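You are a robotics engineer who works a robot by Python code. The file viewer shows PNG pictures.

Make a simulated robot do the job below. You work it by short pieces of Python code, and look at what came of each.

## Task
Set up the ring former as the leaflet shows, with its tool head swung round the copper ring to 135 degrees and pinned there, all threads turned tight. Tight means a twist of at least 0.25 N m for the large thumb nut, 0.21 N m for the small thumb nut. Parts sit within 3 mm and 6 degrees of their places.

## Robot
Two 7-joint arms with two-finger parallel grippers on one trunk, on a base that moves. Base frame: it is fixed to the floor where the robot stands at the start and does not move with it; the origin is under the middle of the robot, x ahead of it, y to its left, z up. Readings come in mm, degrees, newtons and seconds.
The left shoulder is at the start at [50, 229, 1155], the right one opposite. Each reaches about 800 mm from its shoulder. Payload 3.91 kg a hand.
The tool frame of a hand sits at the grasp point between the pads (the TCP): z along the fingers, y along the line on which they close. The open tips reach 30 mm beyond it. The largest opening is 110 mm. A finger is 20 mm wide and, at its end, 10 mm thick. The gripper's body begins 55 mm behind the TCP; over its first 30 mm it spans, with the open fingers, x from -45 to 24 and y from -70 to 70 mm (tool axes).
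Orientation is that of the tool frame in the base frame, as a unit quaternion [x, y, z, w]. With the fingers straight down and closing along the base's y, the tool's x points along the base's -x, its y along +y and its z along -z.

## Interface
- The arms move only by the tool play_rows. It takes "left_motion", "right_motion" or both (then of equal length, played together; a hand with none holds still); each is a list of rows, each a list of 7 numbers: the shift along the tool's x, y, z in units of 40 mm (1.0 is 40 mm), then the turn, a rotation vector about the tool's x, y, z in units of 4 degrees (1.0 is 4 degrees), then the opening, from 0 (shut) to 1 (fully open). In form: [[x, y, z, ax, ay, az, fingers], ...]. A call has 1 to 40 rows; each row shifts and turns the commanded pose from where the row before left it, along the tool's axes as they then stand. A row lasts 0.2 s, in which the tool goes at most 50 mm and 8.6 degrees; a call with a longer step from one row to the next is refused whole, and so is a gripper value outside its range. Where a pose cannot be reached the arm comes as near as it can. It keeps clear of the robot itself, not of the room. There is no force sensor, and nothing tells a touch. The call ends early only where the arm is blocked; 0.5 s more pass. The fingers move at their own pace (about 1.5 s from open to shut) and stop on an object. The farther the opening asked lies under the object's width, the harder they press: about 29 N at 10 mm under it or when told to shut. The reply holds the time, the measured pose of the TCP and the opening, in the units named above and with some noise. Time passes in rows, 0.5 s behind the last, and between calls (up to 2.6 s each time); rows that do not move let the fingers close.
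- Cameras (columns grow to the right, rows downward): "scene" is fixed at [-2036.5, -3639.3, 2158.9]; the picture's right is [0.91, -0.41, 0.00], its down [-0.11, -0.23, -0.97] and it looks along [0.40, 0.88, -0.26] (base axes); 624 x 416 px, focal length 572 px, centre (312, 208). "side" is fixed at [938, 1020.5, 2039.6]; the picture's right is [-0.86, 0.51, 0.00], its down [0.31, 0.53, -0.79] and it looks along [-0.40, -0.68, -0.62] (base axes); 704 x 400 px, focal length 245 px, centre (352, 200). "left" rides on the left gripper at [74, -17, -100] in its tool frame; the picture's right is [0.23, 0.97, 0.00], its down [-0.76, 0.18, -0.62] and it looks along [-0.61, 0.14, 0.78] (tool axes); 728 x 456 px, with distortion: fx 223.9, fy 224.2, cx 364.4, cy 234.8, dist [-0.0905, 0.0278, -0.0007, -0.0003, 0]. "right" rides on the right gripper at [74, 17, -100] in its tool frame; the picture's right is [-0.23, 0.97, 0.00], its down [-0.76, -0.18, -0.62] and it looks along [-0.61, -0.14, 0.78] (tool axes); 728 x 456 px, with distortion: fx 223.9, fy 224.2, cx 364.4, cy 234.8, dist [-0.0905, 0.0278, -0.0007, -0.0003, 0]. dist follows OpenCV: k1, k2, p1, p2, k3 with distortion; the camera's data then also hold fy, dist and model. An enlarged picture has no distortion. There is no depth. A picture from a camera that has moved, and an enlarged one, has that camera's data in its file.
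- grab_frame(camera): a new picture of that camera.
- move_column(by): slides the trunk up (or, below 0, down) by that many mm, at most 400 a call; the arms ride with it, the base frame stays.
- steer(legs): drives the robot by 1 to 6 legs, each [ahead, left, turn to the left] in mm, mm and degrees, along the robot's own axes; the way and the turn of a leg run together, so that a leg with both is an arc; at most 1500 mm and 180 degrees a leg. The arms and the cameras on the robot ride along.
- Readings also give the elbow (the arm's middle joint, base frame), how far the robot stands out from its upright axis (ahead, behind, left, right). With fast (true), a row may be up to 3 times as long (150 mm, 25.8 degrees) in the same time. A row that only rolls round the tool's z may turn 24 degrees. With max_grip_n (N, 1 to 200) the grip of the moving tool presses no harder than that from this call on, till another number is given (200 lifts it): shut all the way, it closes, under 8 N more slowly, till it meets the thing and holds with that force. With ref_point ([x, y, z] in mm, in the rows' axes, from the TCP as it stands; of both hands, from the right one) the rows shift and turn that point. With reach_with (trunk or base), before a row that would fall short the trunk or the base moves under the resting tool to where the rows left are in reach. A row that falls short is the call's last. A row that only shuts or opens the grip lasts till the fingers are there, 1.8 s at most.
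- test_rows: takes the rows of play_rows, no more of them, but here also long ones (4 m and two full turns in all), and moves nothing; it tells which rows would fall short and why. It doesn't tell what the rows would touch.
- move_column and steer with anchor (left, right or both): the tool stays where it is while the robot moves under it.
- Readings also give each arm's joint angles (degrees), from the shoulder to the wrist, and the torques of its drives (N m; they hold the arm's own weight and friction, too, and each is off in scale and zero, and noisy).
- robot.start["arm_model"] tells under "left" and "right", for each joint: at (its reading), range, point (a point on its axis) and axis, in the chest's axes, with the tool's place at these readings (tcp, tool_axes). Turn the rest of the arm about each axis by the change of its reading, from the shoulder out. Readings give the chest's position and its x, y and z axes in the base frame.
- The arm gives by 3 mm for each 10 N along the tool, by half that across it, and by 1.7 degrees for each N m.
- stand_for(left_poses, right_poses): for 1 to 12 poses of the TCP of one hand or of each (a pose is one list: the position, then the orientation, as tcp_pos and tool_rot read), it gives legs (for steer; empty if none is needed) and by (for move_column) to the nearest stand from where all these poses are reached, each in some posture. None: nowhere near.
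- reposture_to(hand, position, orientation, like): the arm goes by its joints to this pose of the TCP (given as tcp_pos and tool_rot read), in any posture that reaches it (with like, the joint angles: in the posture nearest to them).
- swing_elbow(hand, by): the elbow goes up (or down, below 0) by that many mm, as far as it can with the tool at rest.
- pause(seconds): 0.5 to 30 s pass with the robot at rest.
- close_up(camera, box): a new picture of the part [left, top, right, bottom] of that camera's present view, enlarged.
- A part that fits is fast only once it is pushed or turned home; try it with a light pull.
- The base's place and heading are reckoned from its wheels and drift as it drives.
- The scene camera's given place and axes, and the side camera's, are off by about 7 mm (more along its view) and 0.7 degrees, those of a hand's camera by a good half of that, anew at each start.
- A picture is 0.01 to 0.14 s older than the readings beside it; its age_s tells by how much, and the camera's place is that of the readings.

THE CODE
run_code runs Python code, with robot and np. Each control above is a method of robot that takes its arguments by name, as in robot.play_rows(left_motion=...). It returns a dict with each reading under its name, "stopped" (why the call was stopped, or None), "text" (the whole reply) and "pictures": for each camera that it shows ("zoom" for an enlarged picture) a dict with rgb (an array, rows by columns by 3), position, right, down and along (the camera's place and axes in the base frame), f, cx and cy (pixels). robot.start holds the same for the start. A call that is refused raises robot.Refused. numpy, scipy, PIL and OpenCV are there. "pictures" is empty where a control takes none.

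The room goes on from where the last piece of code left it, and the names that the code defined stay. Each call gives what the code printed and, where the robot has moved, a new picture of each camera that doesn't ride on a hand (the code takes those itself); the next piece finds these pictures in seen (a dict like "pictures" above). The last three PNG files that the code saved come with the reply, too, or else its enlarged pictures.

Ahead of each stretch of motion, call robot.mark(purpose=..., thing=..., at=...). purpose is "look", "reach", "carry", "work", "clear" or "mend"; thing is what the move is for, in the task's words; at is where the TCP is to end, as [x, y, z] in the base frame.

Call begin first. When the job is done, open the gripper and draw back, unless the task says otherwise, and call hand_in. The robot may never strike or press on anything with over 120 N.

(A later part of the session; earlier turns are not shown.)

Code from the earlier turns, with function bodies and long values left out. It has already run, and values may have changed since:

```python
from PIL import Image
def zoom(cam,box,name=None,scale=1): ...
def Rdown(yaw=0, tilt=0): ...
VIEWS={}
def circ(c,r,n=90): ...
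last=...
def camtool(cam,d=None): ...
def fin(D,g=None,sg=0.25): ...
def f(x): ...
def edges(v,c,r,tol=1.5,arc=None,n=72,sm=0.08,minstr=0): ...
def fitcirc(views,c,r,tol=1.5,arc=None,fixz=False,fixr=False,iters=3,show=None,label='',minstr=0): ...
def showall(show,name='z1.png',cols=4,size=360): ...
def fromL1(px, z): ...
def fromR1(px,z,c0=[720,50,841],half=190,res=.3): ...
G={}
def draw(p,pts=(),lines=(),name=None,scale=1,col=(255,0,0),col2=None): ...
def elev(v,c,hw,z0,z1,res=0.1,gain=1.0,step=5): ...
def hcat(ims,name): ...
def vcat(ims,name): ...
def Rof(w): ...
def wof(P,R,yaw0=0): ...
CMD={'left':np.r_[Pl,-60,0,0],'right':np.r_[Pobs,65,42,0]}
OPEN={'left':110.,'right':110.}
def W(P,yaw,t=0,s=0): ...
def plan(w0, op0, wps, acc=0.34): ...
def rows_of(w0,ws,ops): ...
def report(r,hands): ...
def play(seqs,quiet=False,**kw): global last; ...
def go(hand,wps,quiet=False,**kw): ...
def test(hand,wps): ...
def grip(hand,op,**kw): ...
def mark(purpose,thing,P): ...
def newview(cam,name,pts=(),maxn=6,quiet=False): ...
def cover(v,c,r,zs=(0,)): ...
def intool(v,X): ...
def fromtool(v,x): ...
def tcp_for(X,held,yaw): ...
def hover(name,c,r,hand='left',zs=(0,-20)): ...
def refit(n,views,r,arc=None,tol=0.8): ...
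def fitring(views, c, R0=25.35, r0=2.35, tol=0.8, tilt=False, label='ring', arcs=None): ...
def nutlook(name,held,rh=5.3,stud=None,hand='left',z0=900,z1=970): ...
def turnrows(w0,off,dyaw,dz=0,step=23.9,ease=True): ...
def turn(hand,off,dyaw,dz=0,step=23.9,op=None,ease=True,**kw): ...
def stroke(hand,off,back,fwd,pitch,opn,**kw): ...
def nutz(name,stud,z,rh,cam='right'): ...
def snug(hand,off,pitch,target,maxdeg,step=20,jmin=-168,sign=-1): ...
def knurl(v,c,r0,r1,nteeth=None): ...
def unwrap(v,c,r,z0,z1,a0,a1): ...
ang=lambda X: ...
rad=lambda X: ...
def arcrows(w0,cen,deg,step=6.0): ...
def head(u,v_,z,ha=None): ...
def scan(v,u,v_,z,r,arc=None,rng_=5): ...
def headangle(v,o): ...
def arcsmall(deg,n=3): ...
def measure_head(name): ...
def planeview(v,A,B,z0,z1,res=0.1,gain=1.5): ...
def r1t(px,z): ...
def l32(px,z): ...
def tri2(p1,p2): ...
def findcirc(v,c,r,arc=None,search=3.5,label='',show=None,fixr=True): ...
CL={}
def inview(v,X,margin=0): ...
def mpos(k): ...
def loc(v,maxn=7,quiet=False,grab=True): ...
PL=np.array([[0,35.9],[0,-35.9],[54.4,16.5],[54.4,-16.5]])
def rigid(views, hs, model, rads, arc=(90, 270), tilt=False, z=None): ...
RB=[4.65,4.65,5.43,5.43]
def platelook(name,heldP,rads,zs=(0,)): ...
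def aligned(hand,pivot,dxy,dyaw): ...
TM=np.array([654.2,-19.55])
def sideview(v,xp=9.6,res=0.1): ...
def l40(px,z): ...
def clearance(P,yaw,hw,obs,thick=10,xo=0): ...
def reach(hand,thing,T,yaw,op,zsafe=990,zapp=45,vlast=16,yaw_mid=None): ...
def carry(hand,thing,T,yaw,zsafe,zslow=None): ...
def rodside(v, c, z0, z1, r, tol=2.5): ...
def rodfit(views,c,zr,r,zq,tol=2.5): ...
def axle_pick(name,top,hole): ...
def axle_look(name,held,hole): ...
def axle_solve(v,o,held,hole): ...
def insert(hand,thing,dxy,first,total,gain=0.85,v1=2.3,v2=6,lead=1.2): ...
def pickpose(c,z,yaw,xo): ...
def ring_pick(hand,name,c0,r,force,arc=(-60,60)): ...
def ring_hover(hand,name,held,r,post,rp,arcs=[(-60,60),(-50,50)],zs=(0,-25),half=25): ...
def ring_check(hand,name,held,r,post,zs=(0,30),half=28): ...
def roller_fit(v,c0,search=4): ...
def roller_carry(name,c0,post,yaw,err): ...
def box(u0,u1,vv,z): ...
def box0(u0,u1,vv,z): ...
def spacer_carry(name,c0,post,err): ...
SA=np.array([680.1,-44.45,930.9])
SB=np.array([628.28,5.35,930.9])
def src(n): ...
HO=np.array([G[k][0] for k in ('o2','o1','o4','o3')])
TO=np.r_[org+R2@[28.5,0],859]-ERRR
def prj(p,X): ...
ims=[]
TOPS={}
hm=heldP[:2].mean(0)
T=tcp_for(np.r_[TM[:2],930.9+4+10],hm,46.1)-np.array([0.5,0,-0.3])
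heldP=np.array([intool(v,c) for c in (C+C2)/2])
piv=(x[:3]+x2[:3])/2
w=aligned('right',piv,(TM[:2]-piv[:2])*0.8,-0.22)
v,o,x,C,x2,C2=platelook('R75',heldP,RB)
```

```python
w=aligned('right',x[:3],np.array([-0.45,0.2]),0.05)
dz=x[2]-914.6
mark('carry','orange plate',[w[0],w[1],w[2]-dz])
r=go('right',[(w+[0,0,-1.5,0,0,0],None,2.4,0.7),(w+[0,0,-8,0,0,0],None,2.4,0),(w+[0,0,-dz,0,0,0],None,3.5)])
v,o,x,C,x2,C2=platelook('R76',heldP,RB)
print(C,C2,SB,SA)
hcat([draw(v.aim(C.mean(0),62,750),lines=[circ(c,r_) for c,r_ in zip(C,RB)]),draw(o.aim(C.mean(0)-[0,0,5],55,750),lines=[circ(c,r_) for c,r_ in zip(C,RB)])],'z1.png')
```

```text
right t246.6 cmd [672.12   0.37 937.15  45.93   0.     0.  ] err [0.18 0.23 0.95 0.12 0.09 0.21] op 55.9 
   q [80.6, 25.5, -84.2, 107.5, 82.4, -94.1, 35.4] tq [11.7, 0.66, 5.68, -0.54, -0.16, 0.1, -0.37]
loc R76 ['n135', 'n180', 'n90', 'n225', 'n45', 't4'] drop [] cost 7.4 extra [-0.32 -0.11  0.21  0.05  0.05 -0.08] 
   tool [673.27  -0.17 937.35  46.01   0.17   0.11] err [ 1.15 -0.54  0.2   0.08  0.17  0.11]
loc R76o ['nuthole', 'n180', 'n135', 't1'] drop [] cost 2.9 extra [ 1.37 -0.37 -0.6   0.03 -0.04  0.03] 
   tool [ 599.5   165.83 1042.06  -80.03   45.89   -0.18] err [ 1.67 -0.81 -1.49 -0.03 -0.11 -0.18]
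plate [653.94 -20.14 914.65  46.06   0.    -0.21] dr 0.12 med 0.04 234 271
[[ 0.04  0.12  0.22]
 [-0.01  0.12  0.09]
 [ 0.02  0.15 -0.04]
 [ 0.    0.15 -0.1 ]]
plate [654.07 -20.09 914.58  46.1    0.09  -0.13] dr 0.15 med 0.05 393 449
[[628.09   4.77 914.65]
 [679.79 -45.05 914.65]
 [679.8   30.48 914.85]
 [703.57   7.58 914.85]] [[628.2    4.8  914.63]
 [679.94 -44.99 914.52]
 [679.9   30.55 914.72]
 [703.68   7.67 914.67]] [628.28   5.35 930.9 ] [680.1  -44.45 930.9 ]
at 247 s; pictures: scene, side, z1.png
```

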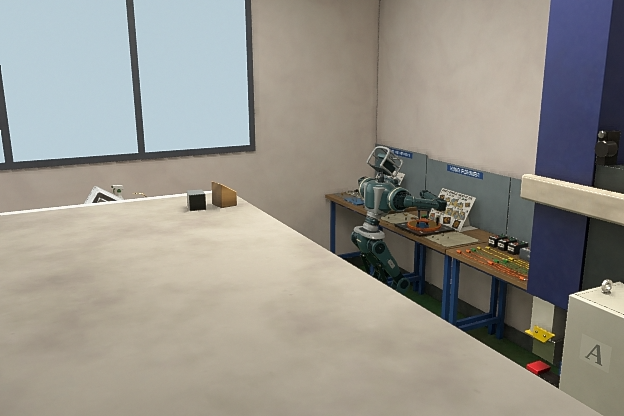

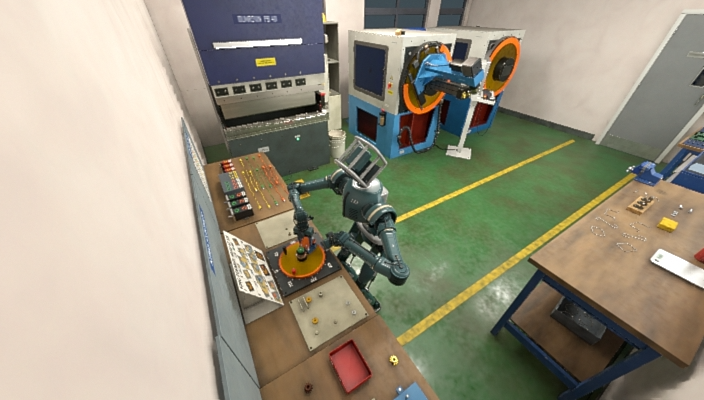

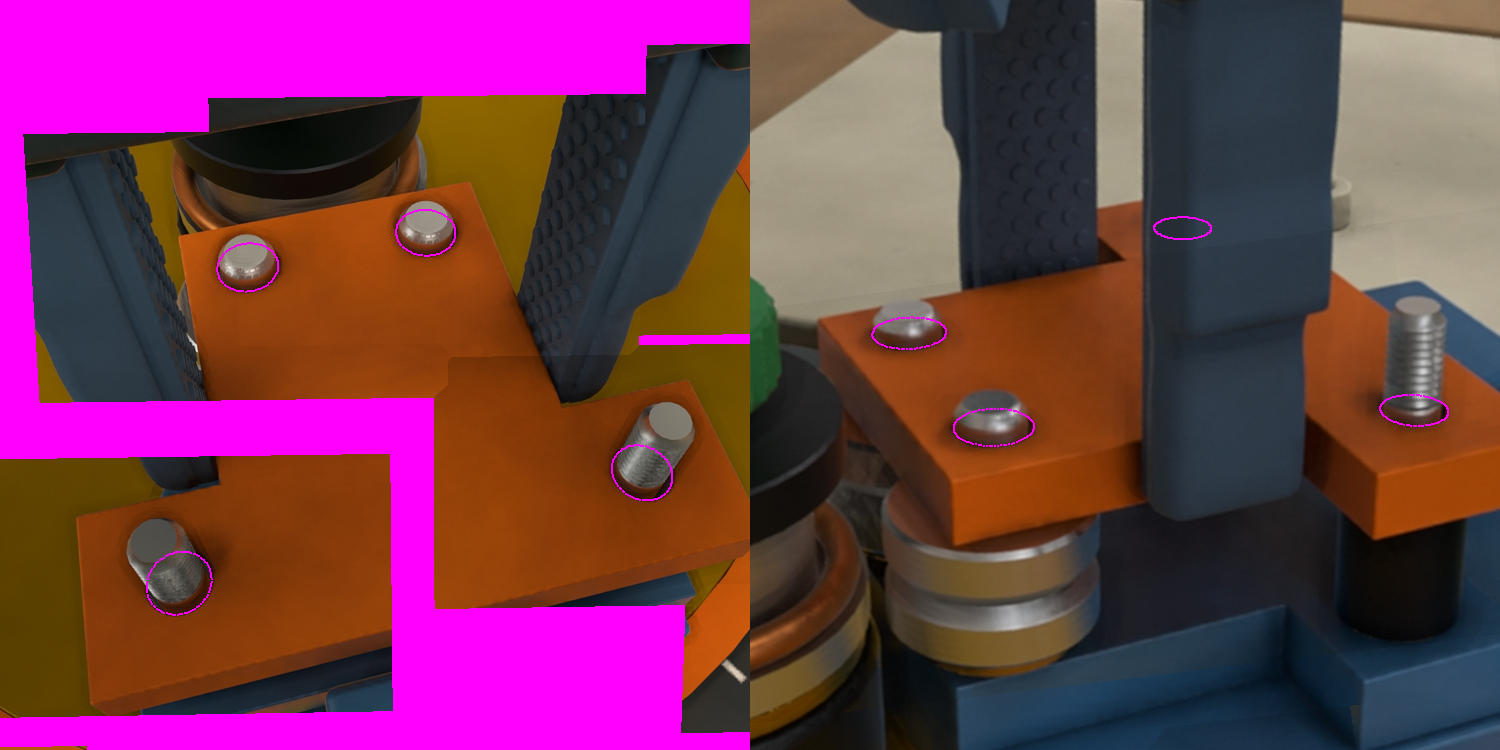

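```python
p=zoom('left',[560,85,700,190]); Image.fromarray(p['rgb']).rotate(180).resize((1400,int(1400*p['rgb'].shape[0]/p['rgb'].shape[1])),Image.LANCZOS).save('z1.png')
p=zoom('left',[450,125,590,215]); Image.fromarray(p['rgb']).rotate(180).resize((1400,int(1400*p['rgb'].shape[0]/p['rgb'].shape[1])),Image.LANCZOS).save('z2.png')
```

```text
3.97 times; it has an f, cx and cy of its own (453, 728, 3)
4.63 times; it has an f, cx and cy of its own (453, 728, 3)
at 247 s; pictures: z1.png, z2.png
```

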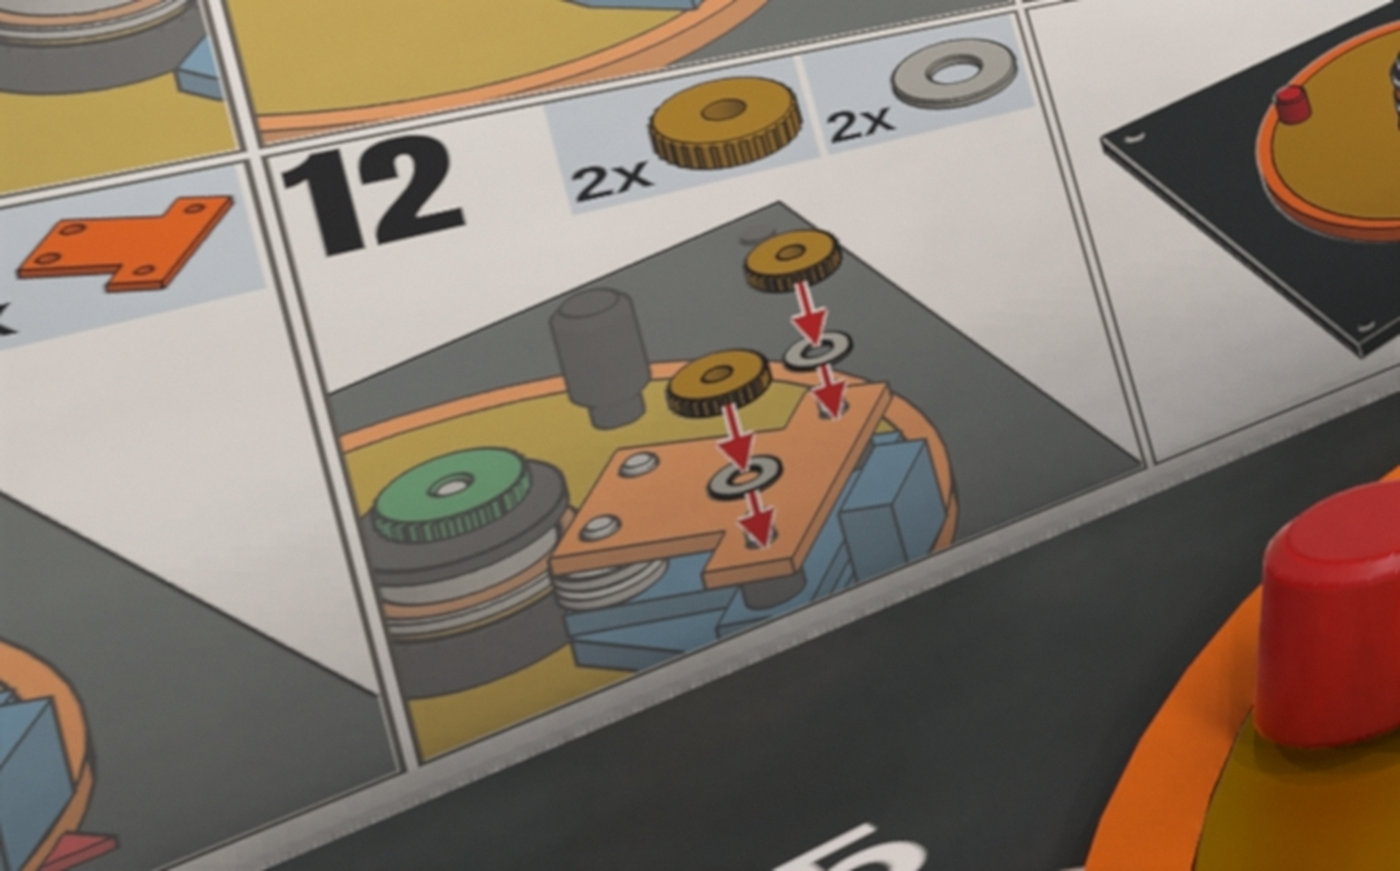

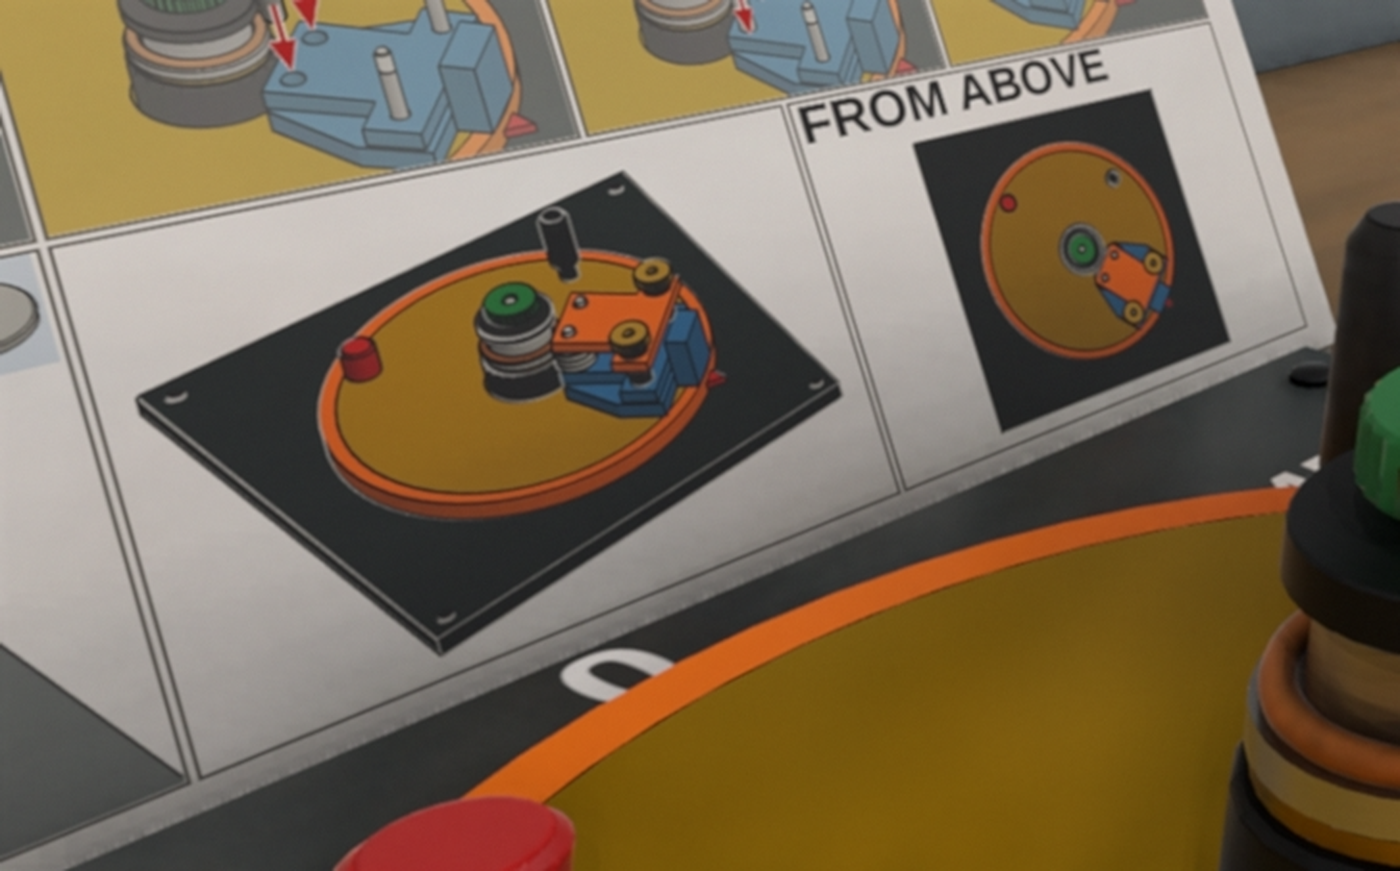

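```python
show=[]
vs=[VIEWS['L1']]
G['wA']=fitcirc(vs,G['wA'][0],10.8,0.8,(-90,90),fixz=True,show=show,label='wA')
c0=fromL1((250,969),839); print(c0)
c,q=findcirc(VIEWS['L1'],c0,10.8,(-80,80),3,label='wB'); G['wB']=(c,10.8)
WA=G['wA'][0].copy(); WB=c.copy(); NA=G['nutA'][0].copy(); NB=G['nutB'][0].copy()
print(VIEWS['L1'].pose()[0])
hcat([draw(VIEWS['L1'].aim(P,22,380),lines=[circ(P,r_)]) for P,r_ in((WA,10.8),(WB,10.8),(NA,15),(NB,15))],'z1.png')
Image.fromarray(VIEWS['L1'].ortho(np.array([720,400,835.]),160,0.3)[0]).save('z2.png')
for n in ('L1','L2','L3','L4','L8','L12','L16','L20','L35'):
    print(n,VIEWS[n].pose()[0], getattr(VIEWS[n],'w',None))
hcat([elev(VIEWS['L1'],P,22,820,850,res=0.06) for P in (WA,NA)],'z3.png')
```

```text
wA [619.29 428.28 839.17] r 10.85 med 0.05 in 60/70
[618.46 488.16 839.  ]
wB [618.19 488.36 839.  ] r 10.80 med 0.05 in 65/72
[ 619.46  325.69 1220.74]
L1 [ 619.46  325.69 1220.74] None
L2 [ 761.87  532.85 1076.46] None
L3 [769.8  536.05 963.08] [818.76 481.32 866.   -60.13   0.19   0.16]
L4 [769.81 536.   963.  ] [818.77 481.28 865.92 -60.14   0.18   0.17]
L8 [664.08 450.56 964.53] [712.94 395.76 867.44 -60.11   0.19   0.08]
L12 [587.57 377.67 954.85] [636.3  323.15 857.54 -60.08   0.02   0.07]
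L16 [671.15 533.27 962.09] [719.8  478.61 864.81 -60.11   0.06   0.01]
L20 [793.14 312.55 960.55] [791.16 385.34 863.01  79.83  -0.13  -0.07]
L35 [732.23 385.22 995.74] [ 721.51  312.8   898.5  -110.04    0.11   -0.1 ]
at 247 s; pictures: z1.png, z2.png, z3.png
```

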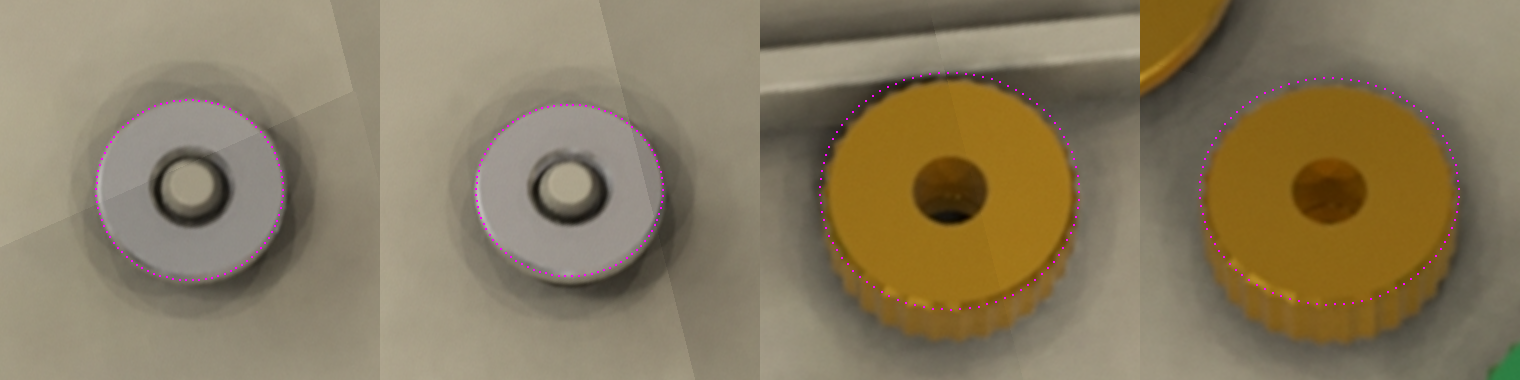

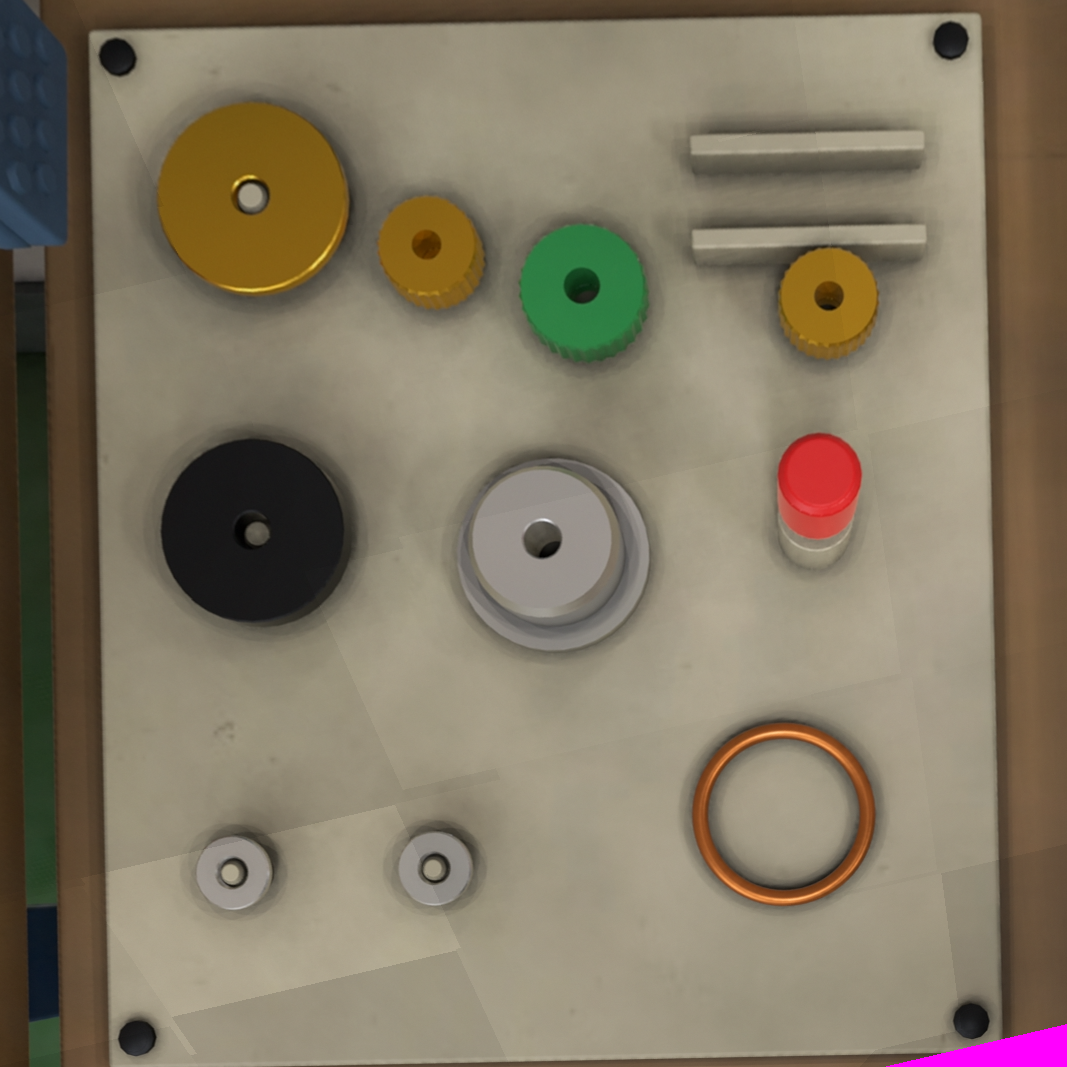

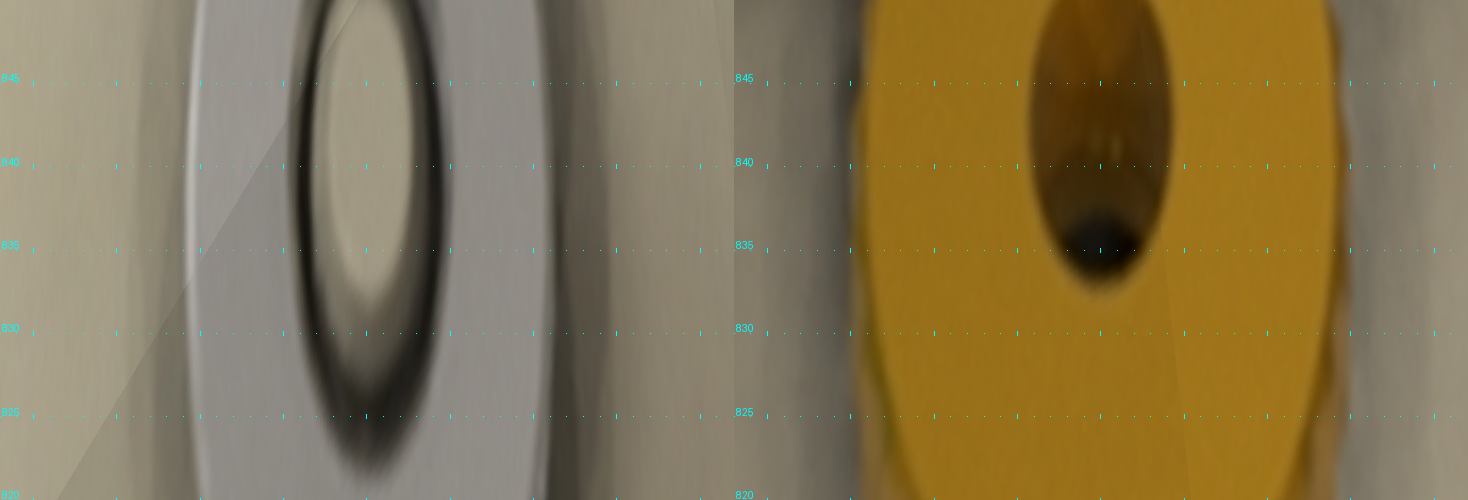

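```python
ERRL=np.array([1.2,-0.3,-0.4])
def pickL(c,z,yaw,xo): return np.r_[np.array(c[:2])-(Rdown(yaw)@[xo,0,0])[:2],z]-ERRL
TW=pickL(WA,865.8,-60,1.0)
wl_=[(W([605,300,1010],-68,18),34,45,60),(W([TW[0],TW[1],925],-60),None,42,28),(W(TW,-60),None,16)]
test('left',wl_)
w=CMD['right']
PobsR=W([680,-235,1045],80,46)
wr_=[(W([w[0],w[1],990],w[3]),None,30,25),(W([675,-110,1030],60,18),None,45,60),(PobsR,None,40)]
test('right',wr_)
print(PobsR[:3]+Rof(PobsR)@np.array([74,17,-100]), PobsR[:3]+Rof(PobsR)@np.array([0,0,30]))
for P in (SA,SB):
    for yaw in (-60,):
        test('left',[(W([P[0],P[1],990],yaw),None,45,20),(W([P[0],P[1],944],yaw),None,45)])
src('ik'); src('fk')
print(last['left_joint angles'])
```

```text
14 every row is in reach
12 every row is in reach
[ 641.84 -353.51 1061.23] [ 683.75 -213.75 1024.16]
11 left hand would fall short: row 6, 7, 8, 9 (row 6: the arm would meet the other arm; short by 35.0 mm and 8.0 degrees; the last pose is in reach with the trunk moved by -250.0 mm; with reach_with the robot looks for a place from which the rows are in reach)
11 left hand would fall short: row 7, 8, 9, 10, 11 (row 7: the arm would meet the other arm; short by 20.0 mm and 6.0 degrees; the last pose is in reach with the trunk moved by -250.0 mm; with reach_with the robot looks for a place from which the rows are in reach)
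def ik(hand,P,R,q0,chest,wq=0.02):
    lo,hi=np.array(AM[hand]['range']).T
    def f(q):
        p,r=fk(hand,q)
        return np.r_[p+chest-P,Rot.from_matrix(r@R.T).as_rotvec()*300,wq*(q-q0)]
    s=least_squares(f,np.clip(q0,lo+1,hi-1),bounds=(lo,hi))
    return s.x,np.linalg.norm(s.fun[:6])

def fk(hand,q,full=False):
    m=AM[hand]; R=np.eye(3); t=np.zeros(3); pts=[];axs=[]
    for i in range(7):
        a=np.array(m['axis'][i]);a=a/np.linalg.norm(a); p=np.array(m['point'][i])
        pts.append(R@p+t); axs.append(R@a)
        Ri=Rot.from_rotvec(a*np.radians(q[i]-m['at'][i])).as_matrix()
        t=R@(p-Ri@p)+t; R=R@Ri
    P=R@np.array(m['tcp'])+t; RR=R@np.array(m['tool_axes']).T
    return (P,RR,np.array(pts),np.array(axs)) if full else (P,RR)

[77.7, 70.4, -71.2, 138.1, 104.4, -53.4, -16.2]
at 247 s; pictures: scene, side
```

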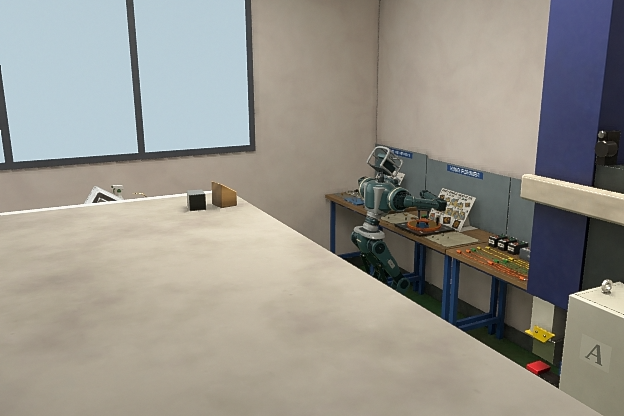

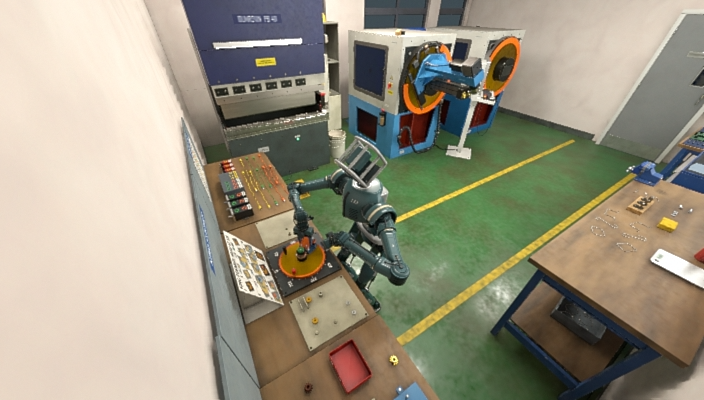

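```python
mark('clear','orange plate',CMD['right'][:3]); r=grip('right',66)
mark('reach','steel washer',TW)
r=play({'left':plan(CMD['left'],OPEN['left'],wl_),'right':plan(CMD['right'],OPEN['right'],wr_)})
CL['stA']=(SA.copy(),3.0,(-110,110)); CL['stB']=(SB.copy(),3.0,(-110,110))
v=newview('left','L80'); cover(v,WA,20); cover(v,WB,16)
c,q=findcirc(v,WA,10.85,(-80,80),4,label='w'); print(intool(v,c),q)
o=newview('right','L80o'); cover(o,np.r_[TM[:2],915],55)
hcat([draw(v.aim(WA,25,750),lines=[circ(c,10.85)]),draw(o.aim(np.r_[665,-10,910],65,750))],'z1.png')
```

```text
right t247.2 cmd [672.12   0.37 937.15  45.93   0.     0.  ] err [-0.42 -0.37 -0.45  0.12  0.09  0.21] op 65.9 
   q [80.5, 25.5, -84.2, 107.4, 82.3, -94.0, 35.3] tq [11.64, 0.35, 5.04, 0.25, -0.19, 0.12, -0.24]
left t250.4 cmd [618.59 427.72 866.2  -60.     0.     0.  ] err [ 2.11 -2.02 -1.6   0.25  0.06 -0.1 ] op 33.8 
   q [63.8, 82.6, -81.9, 118.3, 78.5, -75.9, -23.1] tq [5.24, 4.34, 4.75, 1.88, -0.05, 0.11, 0.07]
right t250.4 cmd [ 680. -235. 1045.   80.   46.    0.] err [-0.6   0.4  -0.1  -0.13 -0.13  0.14] op 65.9 
   q [64.9, 82.6, -58.9, 109.6, 127.0, -70.3, -58.2] tq [7.79, 3.74, 5.48, -0.75, 0.48, 0.43, -0.25]
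loc L80 ['s3'] drop [] cost 0.6 extra [-0.43  0.77  0.33 -0.01 -0.01  0.01] 
   tool [619.39 425.39 865.42 -59.86   0.11  -0.13] err [ 0.8  -2.32 -0.78  0.14  0.11 -0.13]
w [618.93 428.06 839.17] r 10.85 med 0.05 in 65/72
[ 2.6   1.   26.24] 0.9027777777777778
loc L80o ['n90', 'n135', 't4', 'n45', 'n180', 'n0'] drop [] cost 4.7 extra [-0.36 -1.71  0.71  0.08  0.02  0.01] 
   tool [ 680.08 -236.07 1043.09   79.88   45.81    0.12] err [ 0.08 -1.07 -1.91 -0.12 -0.19  0.12]
at 250 s; pictures: scene, side, z1.png
```

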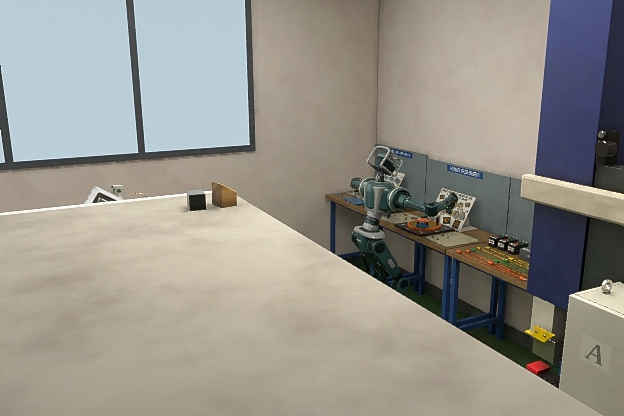

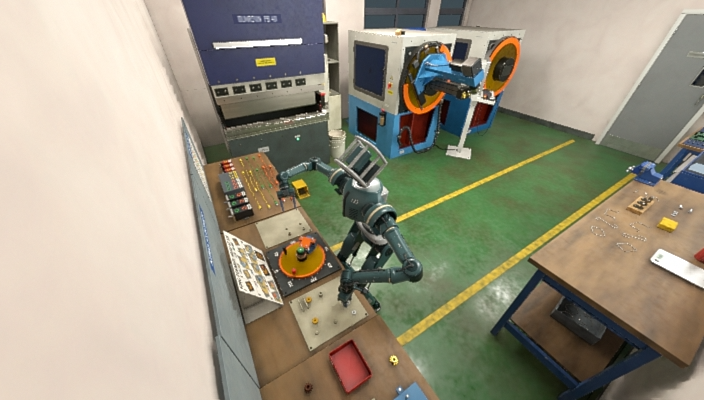

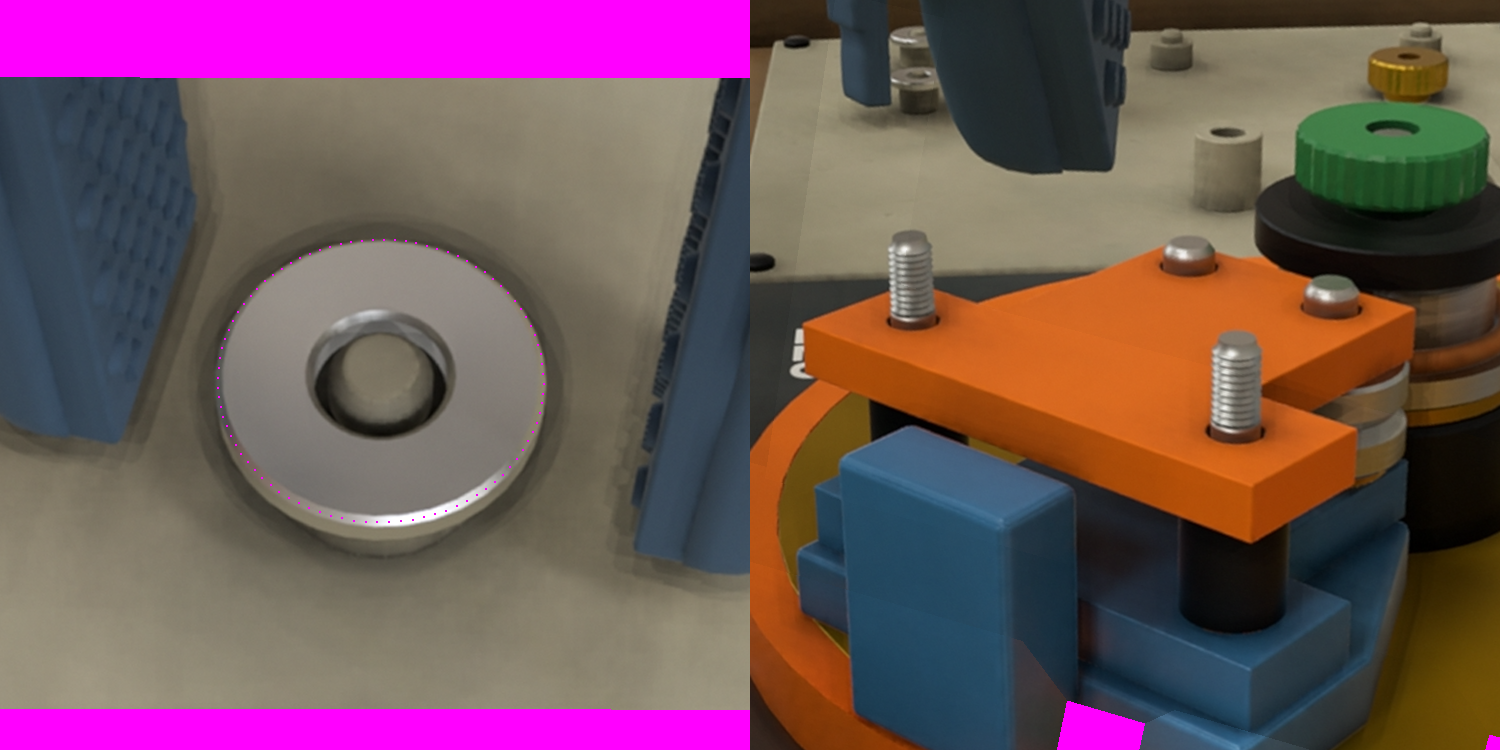

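```python
WA=c.copy()
held=ring_pick('left','L81',WA,10.85,12)
T=tcp_for(SA+[0,0,2.5+4],held,-60)-np.array([1.2,-0.5,-0.6]); print(T)
for k in ('stA',): CL.pop(k,None)
r=carry('left','steel washer',T,-60,995)
v,o=hover('L82',SA+[0,0,6],16,hand='left',zs=(0,-20)); hc=fromtool(v,held)
c1,q=findcirc(v,hc,10.85,(-60,60),1.5,label='own')
c,_=fitcirc([v,o],c1,10.85,0.6,[(-60,60),(-50,50)],fixr=True,label='both')
rt,d0,sl,sc=rodside(o,SA,SA[2]-14,SA[2]-3,4,2.0); print('pred',hc,'side',d0+sl*6,sc,rt)
hcat([draw(q_.aim(SA+[0,0,3],22,750),lines=[circ(c,10.85),circ(SA,3,30)],pts=[c]) for q_ in (v,o)],'z1.png')
```

```text
left t251.7 cmd [618.59 427.72 866.2  -60.     0.     0.  ] err [ 2.01 -2.12 -1.8   0.25  0.06 -0.1 ] op 21.1 
   q [63.8, 82.6, -81.9, 118.4, 78.5, -75.9, -23.0] tq [5.88, 4.37, 4.82, 1.62, 0.09, 0.03, 0.0]
held [617.87 427.66 839.17] r 10.85 med 0.03 in 70/72
held [ 2.73 -0.   25.95] 0.9861111111111112
[680.27 -46.31 963.95]
left t255.9 cmd [680.27 -46.31 963.95 -60.     0.     0.  ] err [ 1.43 -0.99 -1.15  0.25  0.06 -0.1 ] op 21.1 
   q [84.6, -2.3, -84.3, 82.2, 83.9, -94.9, 24.0] tq [11.7, 0.2, 5.54, 1.55, 0.05, 0.1, 0.0]
loc L82 ['stB', 'nuthole', 'n135', 't1', 'n45', 'n0'] drop [] cost 3.4 extra [ 0.22 -0.04 -0.41  0.06 -0.02  0.03] 
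   tool [682.12 -47.63 962.98 -59.79   0.18  -0.15] err [ 1.85 -1.32 -0.97  0.21  0.18 -0.15]
loc L82o ['n90', 'n135', 't4', 'n45', 'n180', 'n0'] drop [] cost 5.8 extra [-1.   -0.42  2.41  0.03 -0.05 -0.  ] 
   tool [ 680.32 -236.28 1043.14   79.97   46.19   -0.02] err [ 0.32 -1.28 -1.86 -0.03  0.19 -0.02]
own [680.85 -45.47 937.02] r 10.85 med 0.03 in 62/70
both [680.92 -45.57 936.84] r 10.85 med 0.05 in 89/112
pred [680.72 -45.38 937.02] side -0.06599999999999781 1.6402922045402404 [ 0.99 -0.13]
at 256 s; pictures: scene, side, z1.png
```

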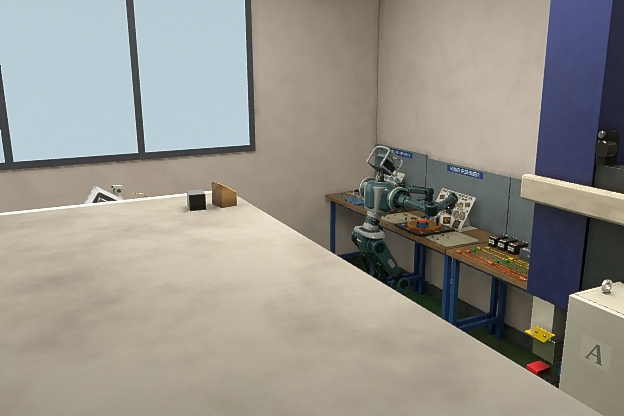

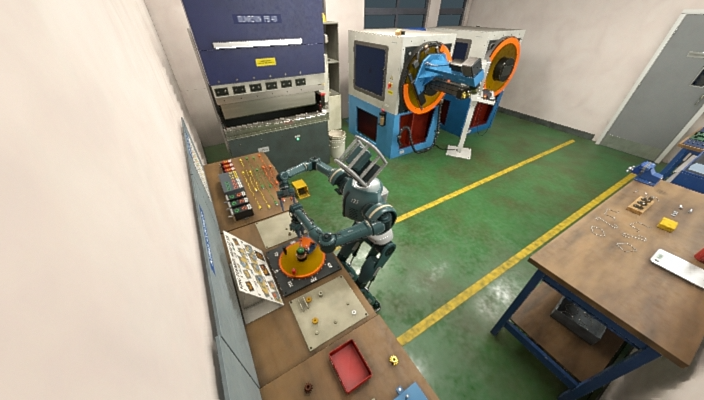

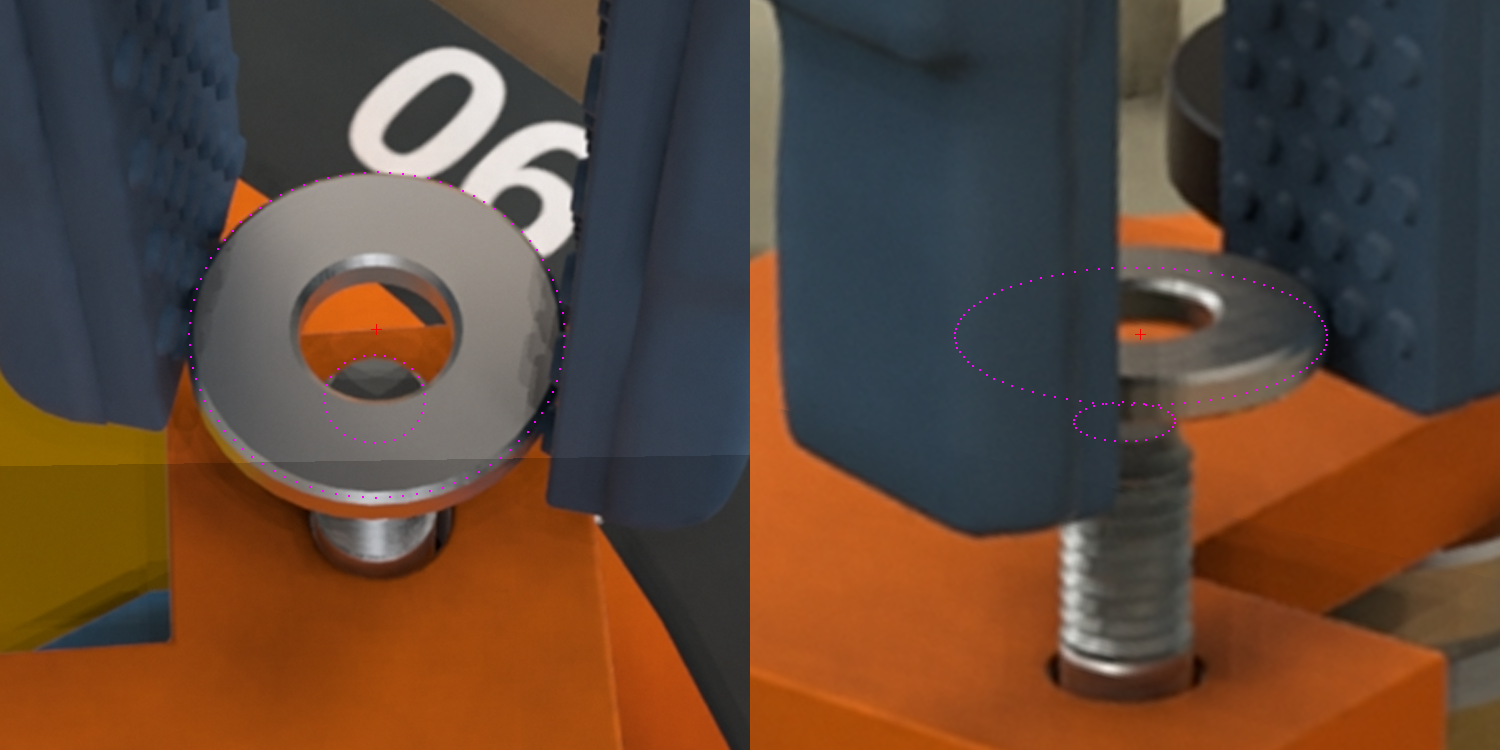

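```python
ov=v.pose()[0]; d=(ov-c1)/(ov-c1)[2]
cs=c1+d*1.2
c,rr=fitcirc([v,o],cs,10.75,0.5,[(-60,60),(-70,0)],label='both'); print(c,rr,intool(v,c))
try: print(fitcirc([o],SA,3,0.5,None,fixz=True))
except Exception as e: print(e)
ch,rh=fitcirc([v],c,4.8,0.4,(-70,70),fixz=True,label='hole')
cs_,_=findcirc(v,SA,3,(-60,60),1.0,label='stud own')
hcat([draw(q_.aim(SA+[0,0,4],14,750),lines=[circ(c,rr),circ(c,4.8),circ(SA,3,30)],pts=[c]) for q_ in (v,o)],'z1.png')
```

```text
both [680.39 -44.92 938.17] r 10.80 med 0.05 in 113/140
[680.39 -44.92 938.17] 10.80085599314449 [ 3.28 -0.06 24.8 ]
(array([680.17, -44.38, 930.9 ]), np.float64(3.1113742938825593))
hole [680.57 -45.08 938.17] r 4.92 med 0.00 in 67/67
stud own [679.98 -44.31 930.9 ] r 3.00 med 0.01 in 72/72
at 256 s; pictures: z1.png
```

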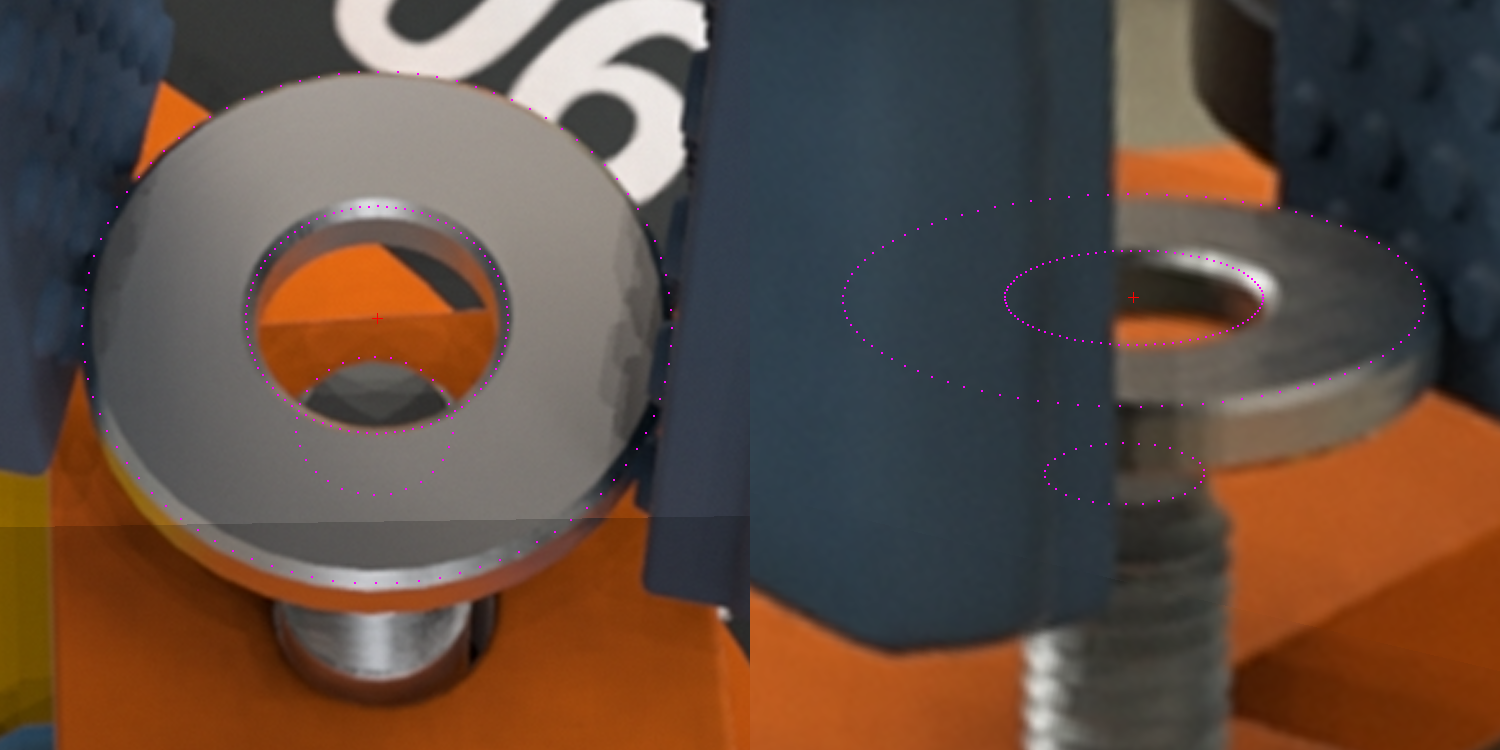

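```python
cw=np.array([680.65,-45.12,938.17]); held=intool(v,cw)
r=insert('left','steel washer',np.array([680.08,-44.4])-cw[:2],9.5,v.w[2]-945.6,gain=0.85,v1=2.3,v2=4,lead=1.0)
v,o,hc=ring_check('left','L83',held,10.8,SA,zs=(0,15),half=22)
```

```text
left t257.8 cmd [679.78 -45.7  946.57 -60.     0.     0.  ] err [ 0.22 -2.2  -0.47  0.25  0.06 -0.1 ] op 21.1 
   q [82.9, -2.2, -85.6, 82.4, 82.4, -93.6, 24.0] tq [11.65, -0.17, 5.28, 1.76, 0.03, 0.1, 0.01]
loc L83 ['stB', 'nuthole', 'n135', 't1', 'n45'] drop ['n90'] cost 4.4 extra [ 0.54 -0.6  -1.12  0.02  0.05 -0.02] 
   tool [681.03 -47.14 945.81 -59.79   0.11  -0.12] err [ 1.25 -1.44 -0.76  0.21  0.11 -0.12]
pred [679.56 -44.6  921.  ]
at 258 s; pictures: scene, side, z1.png
```

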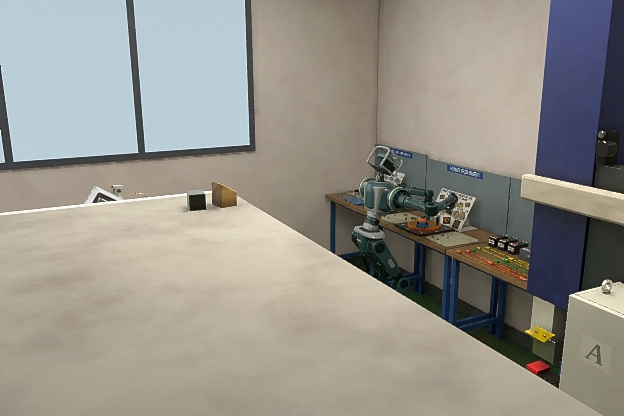

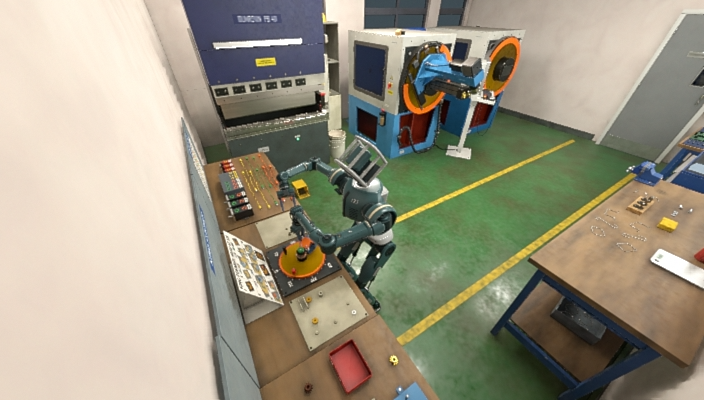

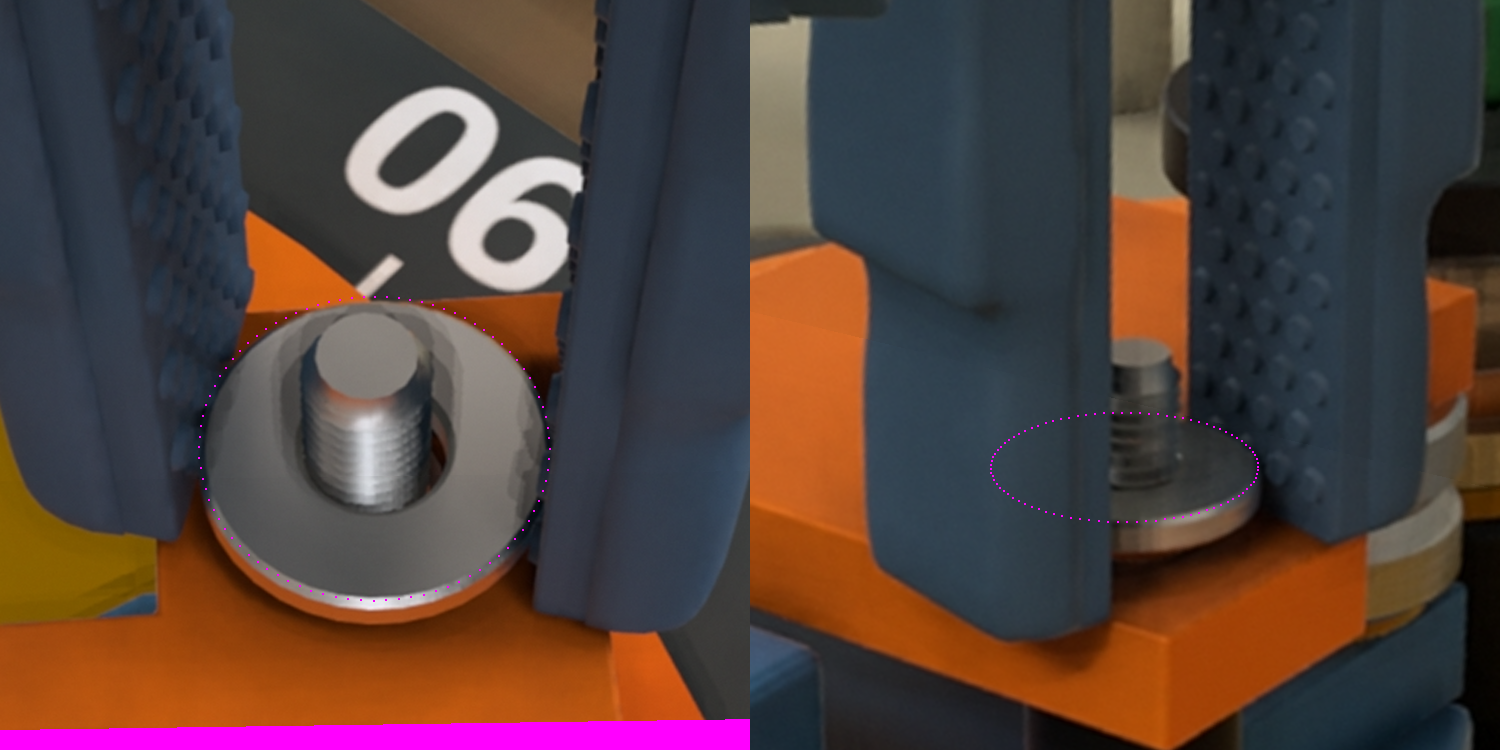

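```python
mark('clear','steel washer',CMD['left'][:3]); r=grip('left',28)
WB,q=findcirc(VIEWS['L80'],WB+[0,0,1],10.8,(-80,80),3,label='wB') if False else findcirc(VIEWS['L1'],WB+[0,0,1],10.8,(-80,80),2,label='wB')
ERRL=np.array([1.0,-1.0,-0.8])
r=reach('left','steel washer',pickL(WB,866.0,-60,1.0),-60,34)
v=newview('left','L84'); cover(v,WB,20)
c,q=findcirc(v,WB,10.8,(-80,80),4,label='w'); print(intool(v,c),q)
CL['stA']=(SA.copy(),3.0,(-110,110))
o=newview('right','L84o'); cover(o,SA-[0,0,10],20)
cA,_=findcirc(o,np.r_[SA[:2],917.65],10.6,(-70,70),2,label='washer A')
hcat([draw(v.aim(WB,25,750),lines=[circ(c,10.8)]),draw(o.aim(SA-[0,0,10],22,750),lines=[circ(cA,10.6)])],'z1.png')
```

```text
left t258.3 cmd [679.78 -45.7  946.57 -60.     0.     0.  ] err [ 0.12 -2.1  -0.37  0.25  0.06 -0.1 ] op 28.2 
   q [82.9, -2.1, -85.6, 82.4, 82.4, -93.6, 24.0] tq [11.93, -0.49, 5.62, 1.37, 0.09, 0.04, -0.01]
wB [618.18 487.9  840.  ] r 10.80 med 0.05 in 66/72
left t263.0 cmd [617.68 488.04 866.8  -60.     0.     0.  ] err [ 0.72 -2.44  0.5   0.25  0.21 -0.14] op 34.1 
   q [63.3, 87.9, -81.7, 111.7, 82.3, -73.3, -35.2] tq [4.84, 4.81, 5.02, 1.52, 0.0, 0.04, 0.03]
loc L84 ['s4'] drop [] cost 0.0 extra [ 0.15 -0.19 -0.11  0.    0.    0.  ] 
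   tool [618.94 485.29 866.3  -59.71   0.13  -0.09] err [ 1.25 -2.75 -0.5   0.29  0.13 -0.09]
w [617.5  488.72 840.  ] r 10.80 med 0.03 in 72/72
[ 3.75  0.53 26.29] 1.0
loc L84o ['stA', 'n90', 'n135', 'stB', 't4', 'n45'] drop [] cost 5.0 extra [-1.04 -0.57  2.25 -0.01 -0.03  0.  ] 
   tool [ 680.26 -236.43 1043.09   79.98   46.23   -0.02] err [ 0.26 -1.43 -1.91 -0.02  0.23 -0.02]
washer A [679.92 -43.69 917.65] r 10.60 med 0.03 in 46/52
at 263 s; pictures: scene, side, z1.png
```

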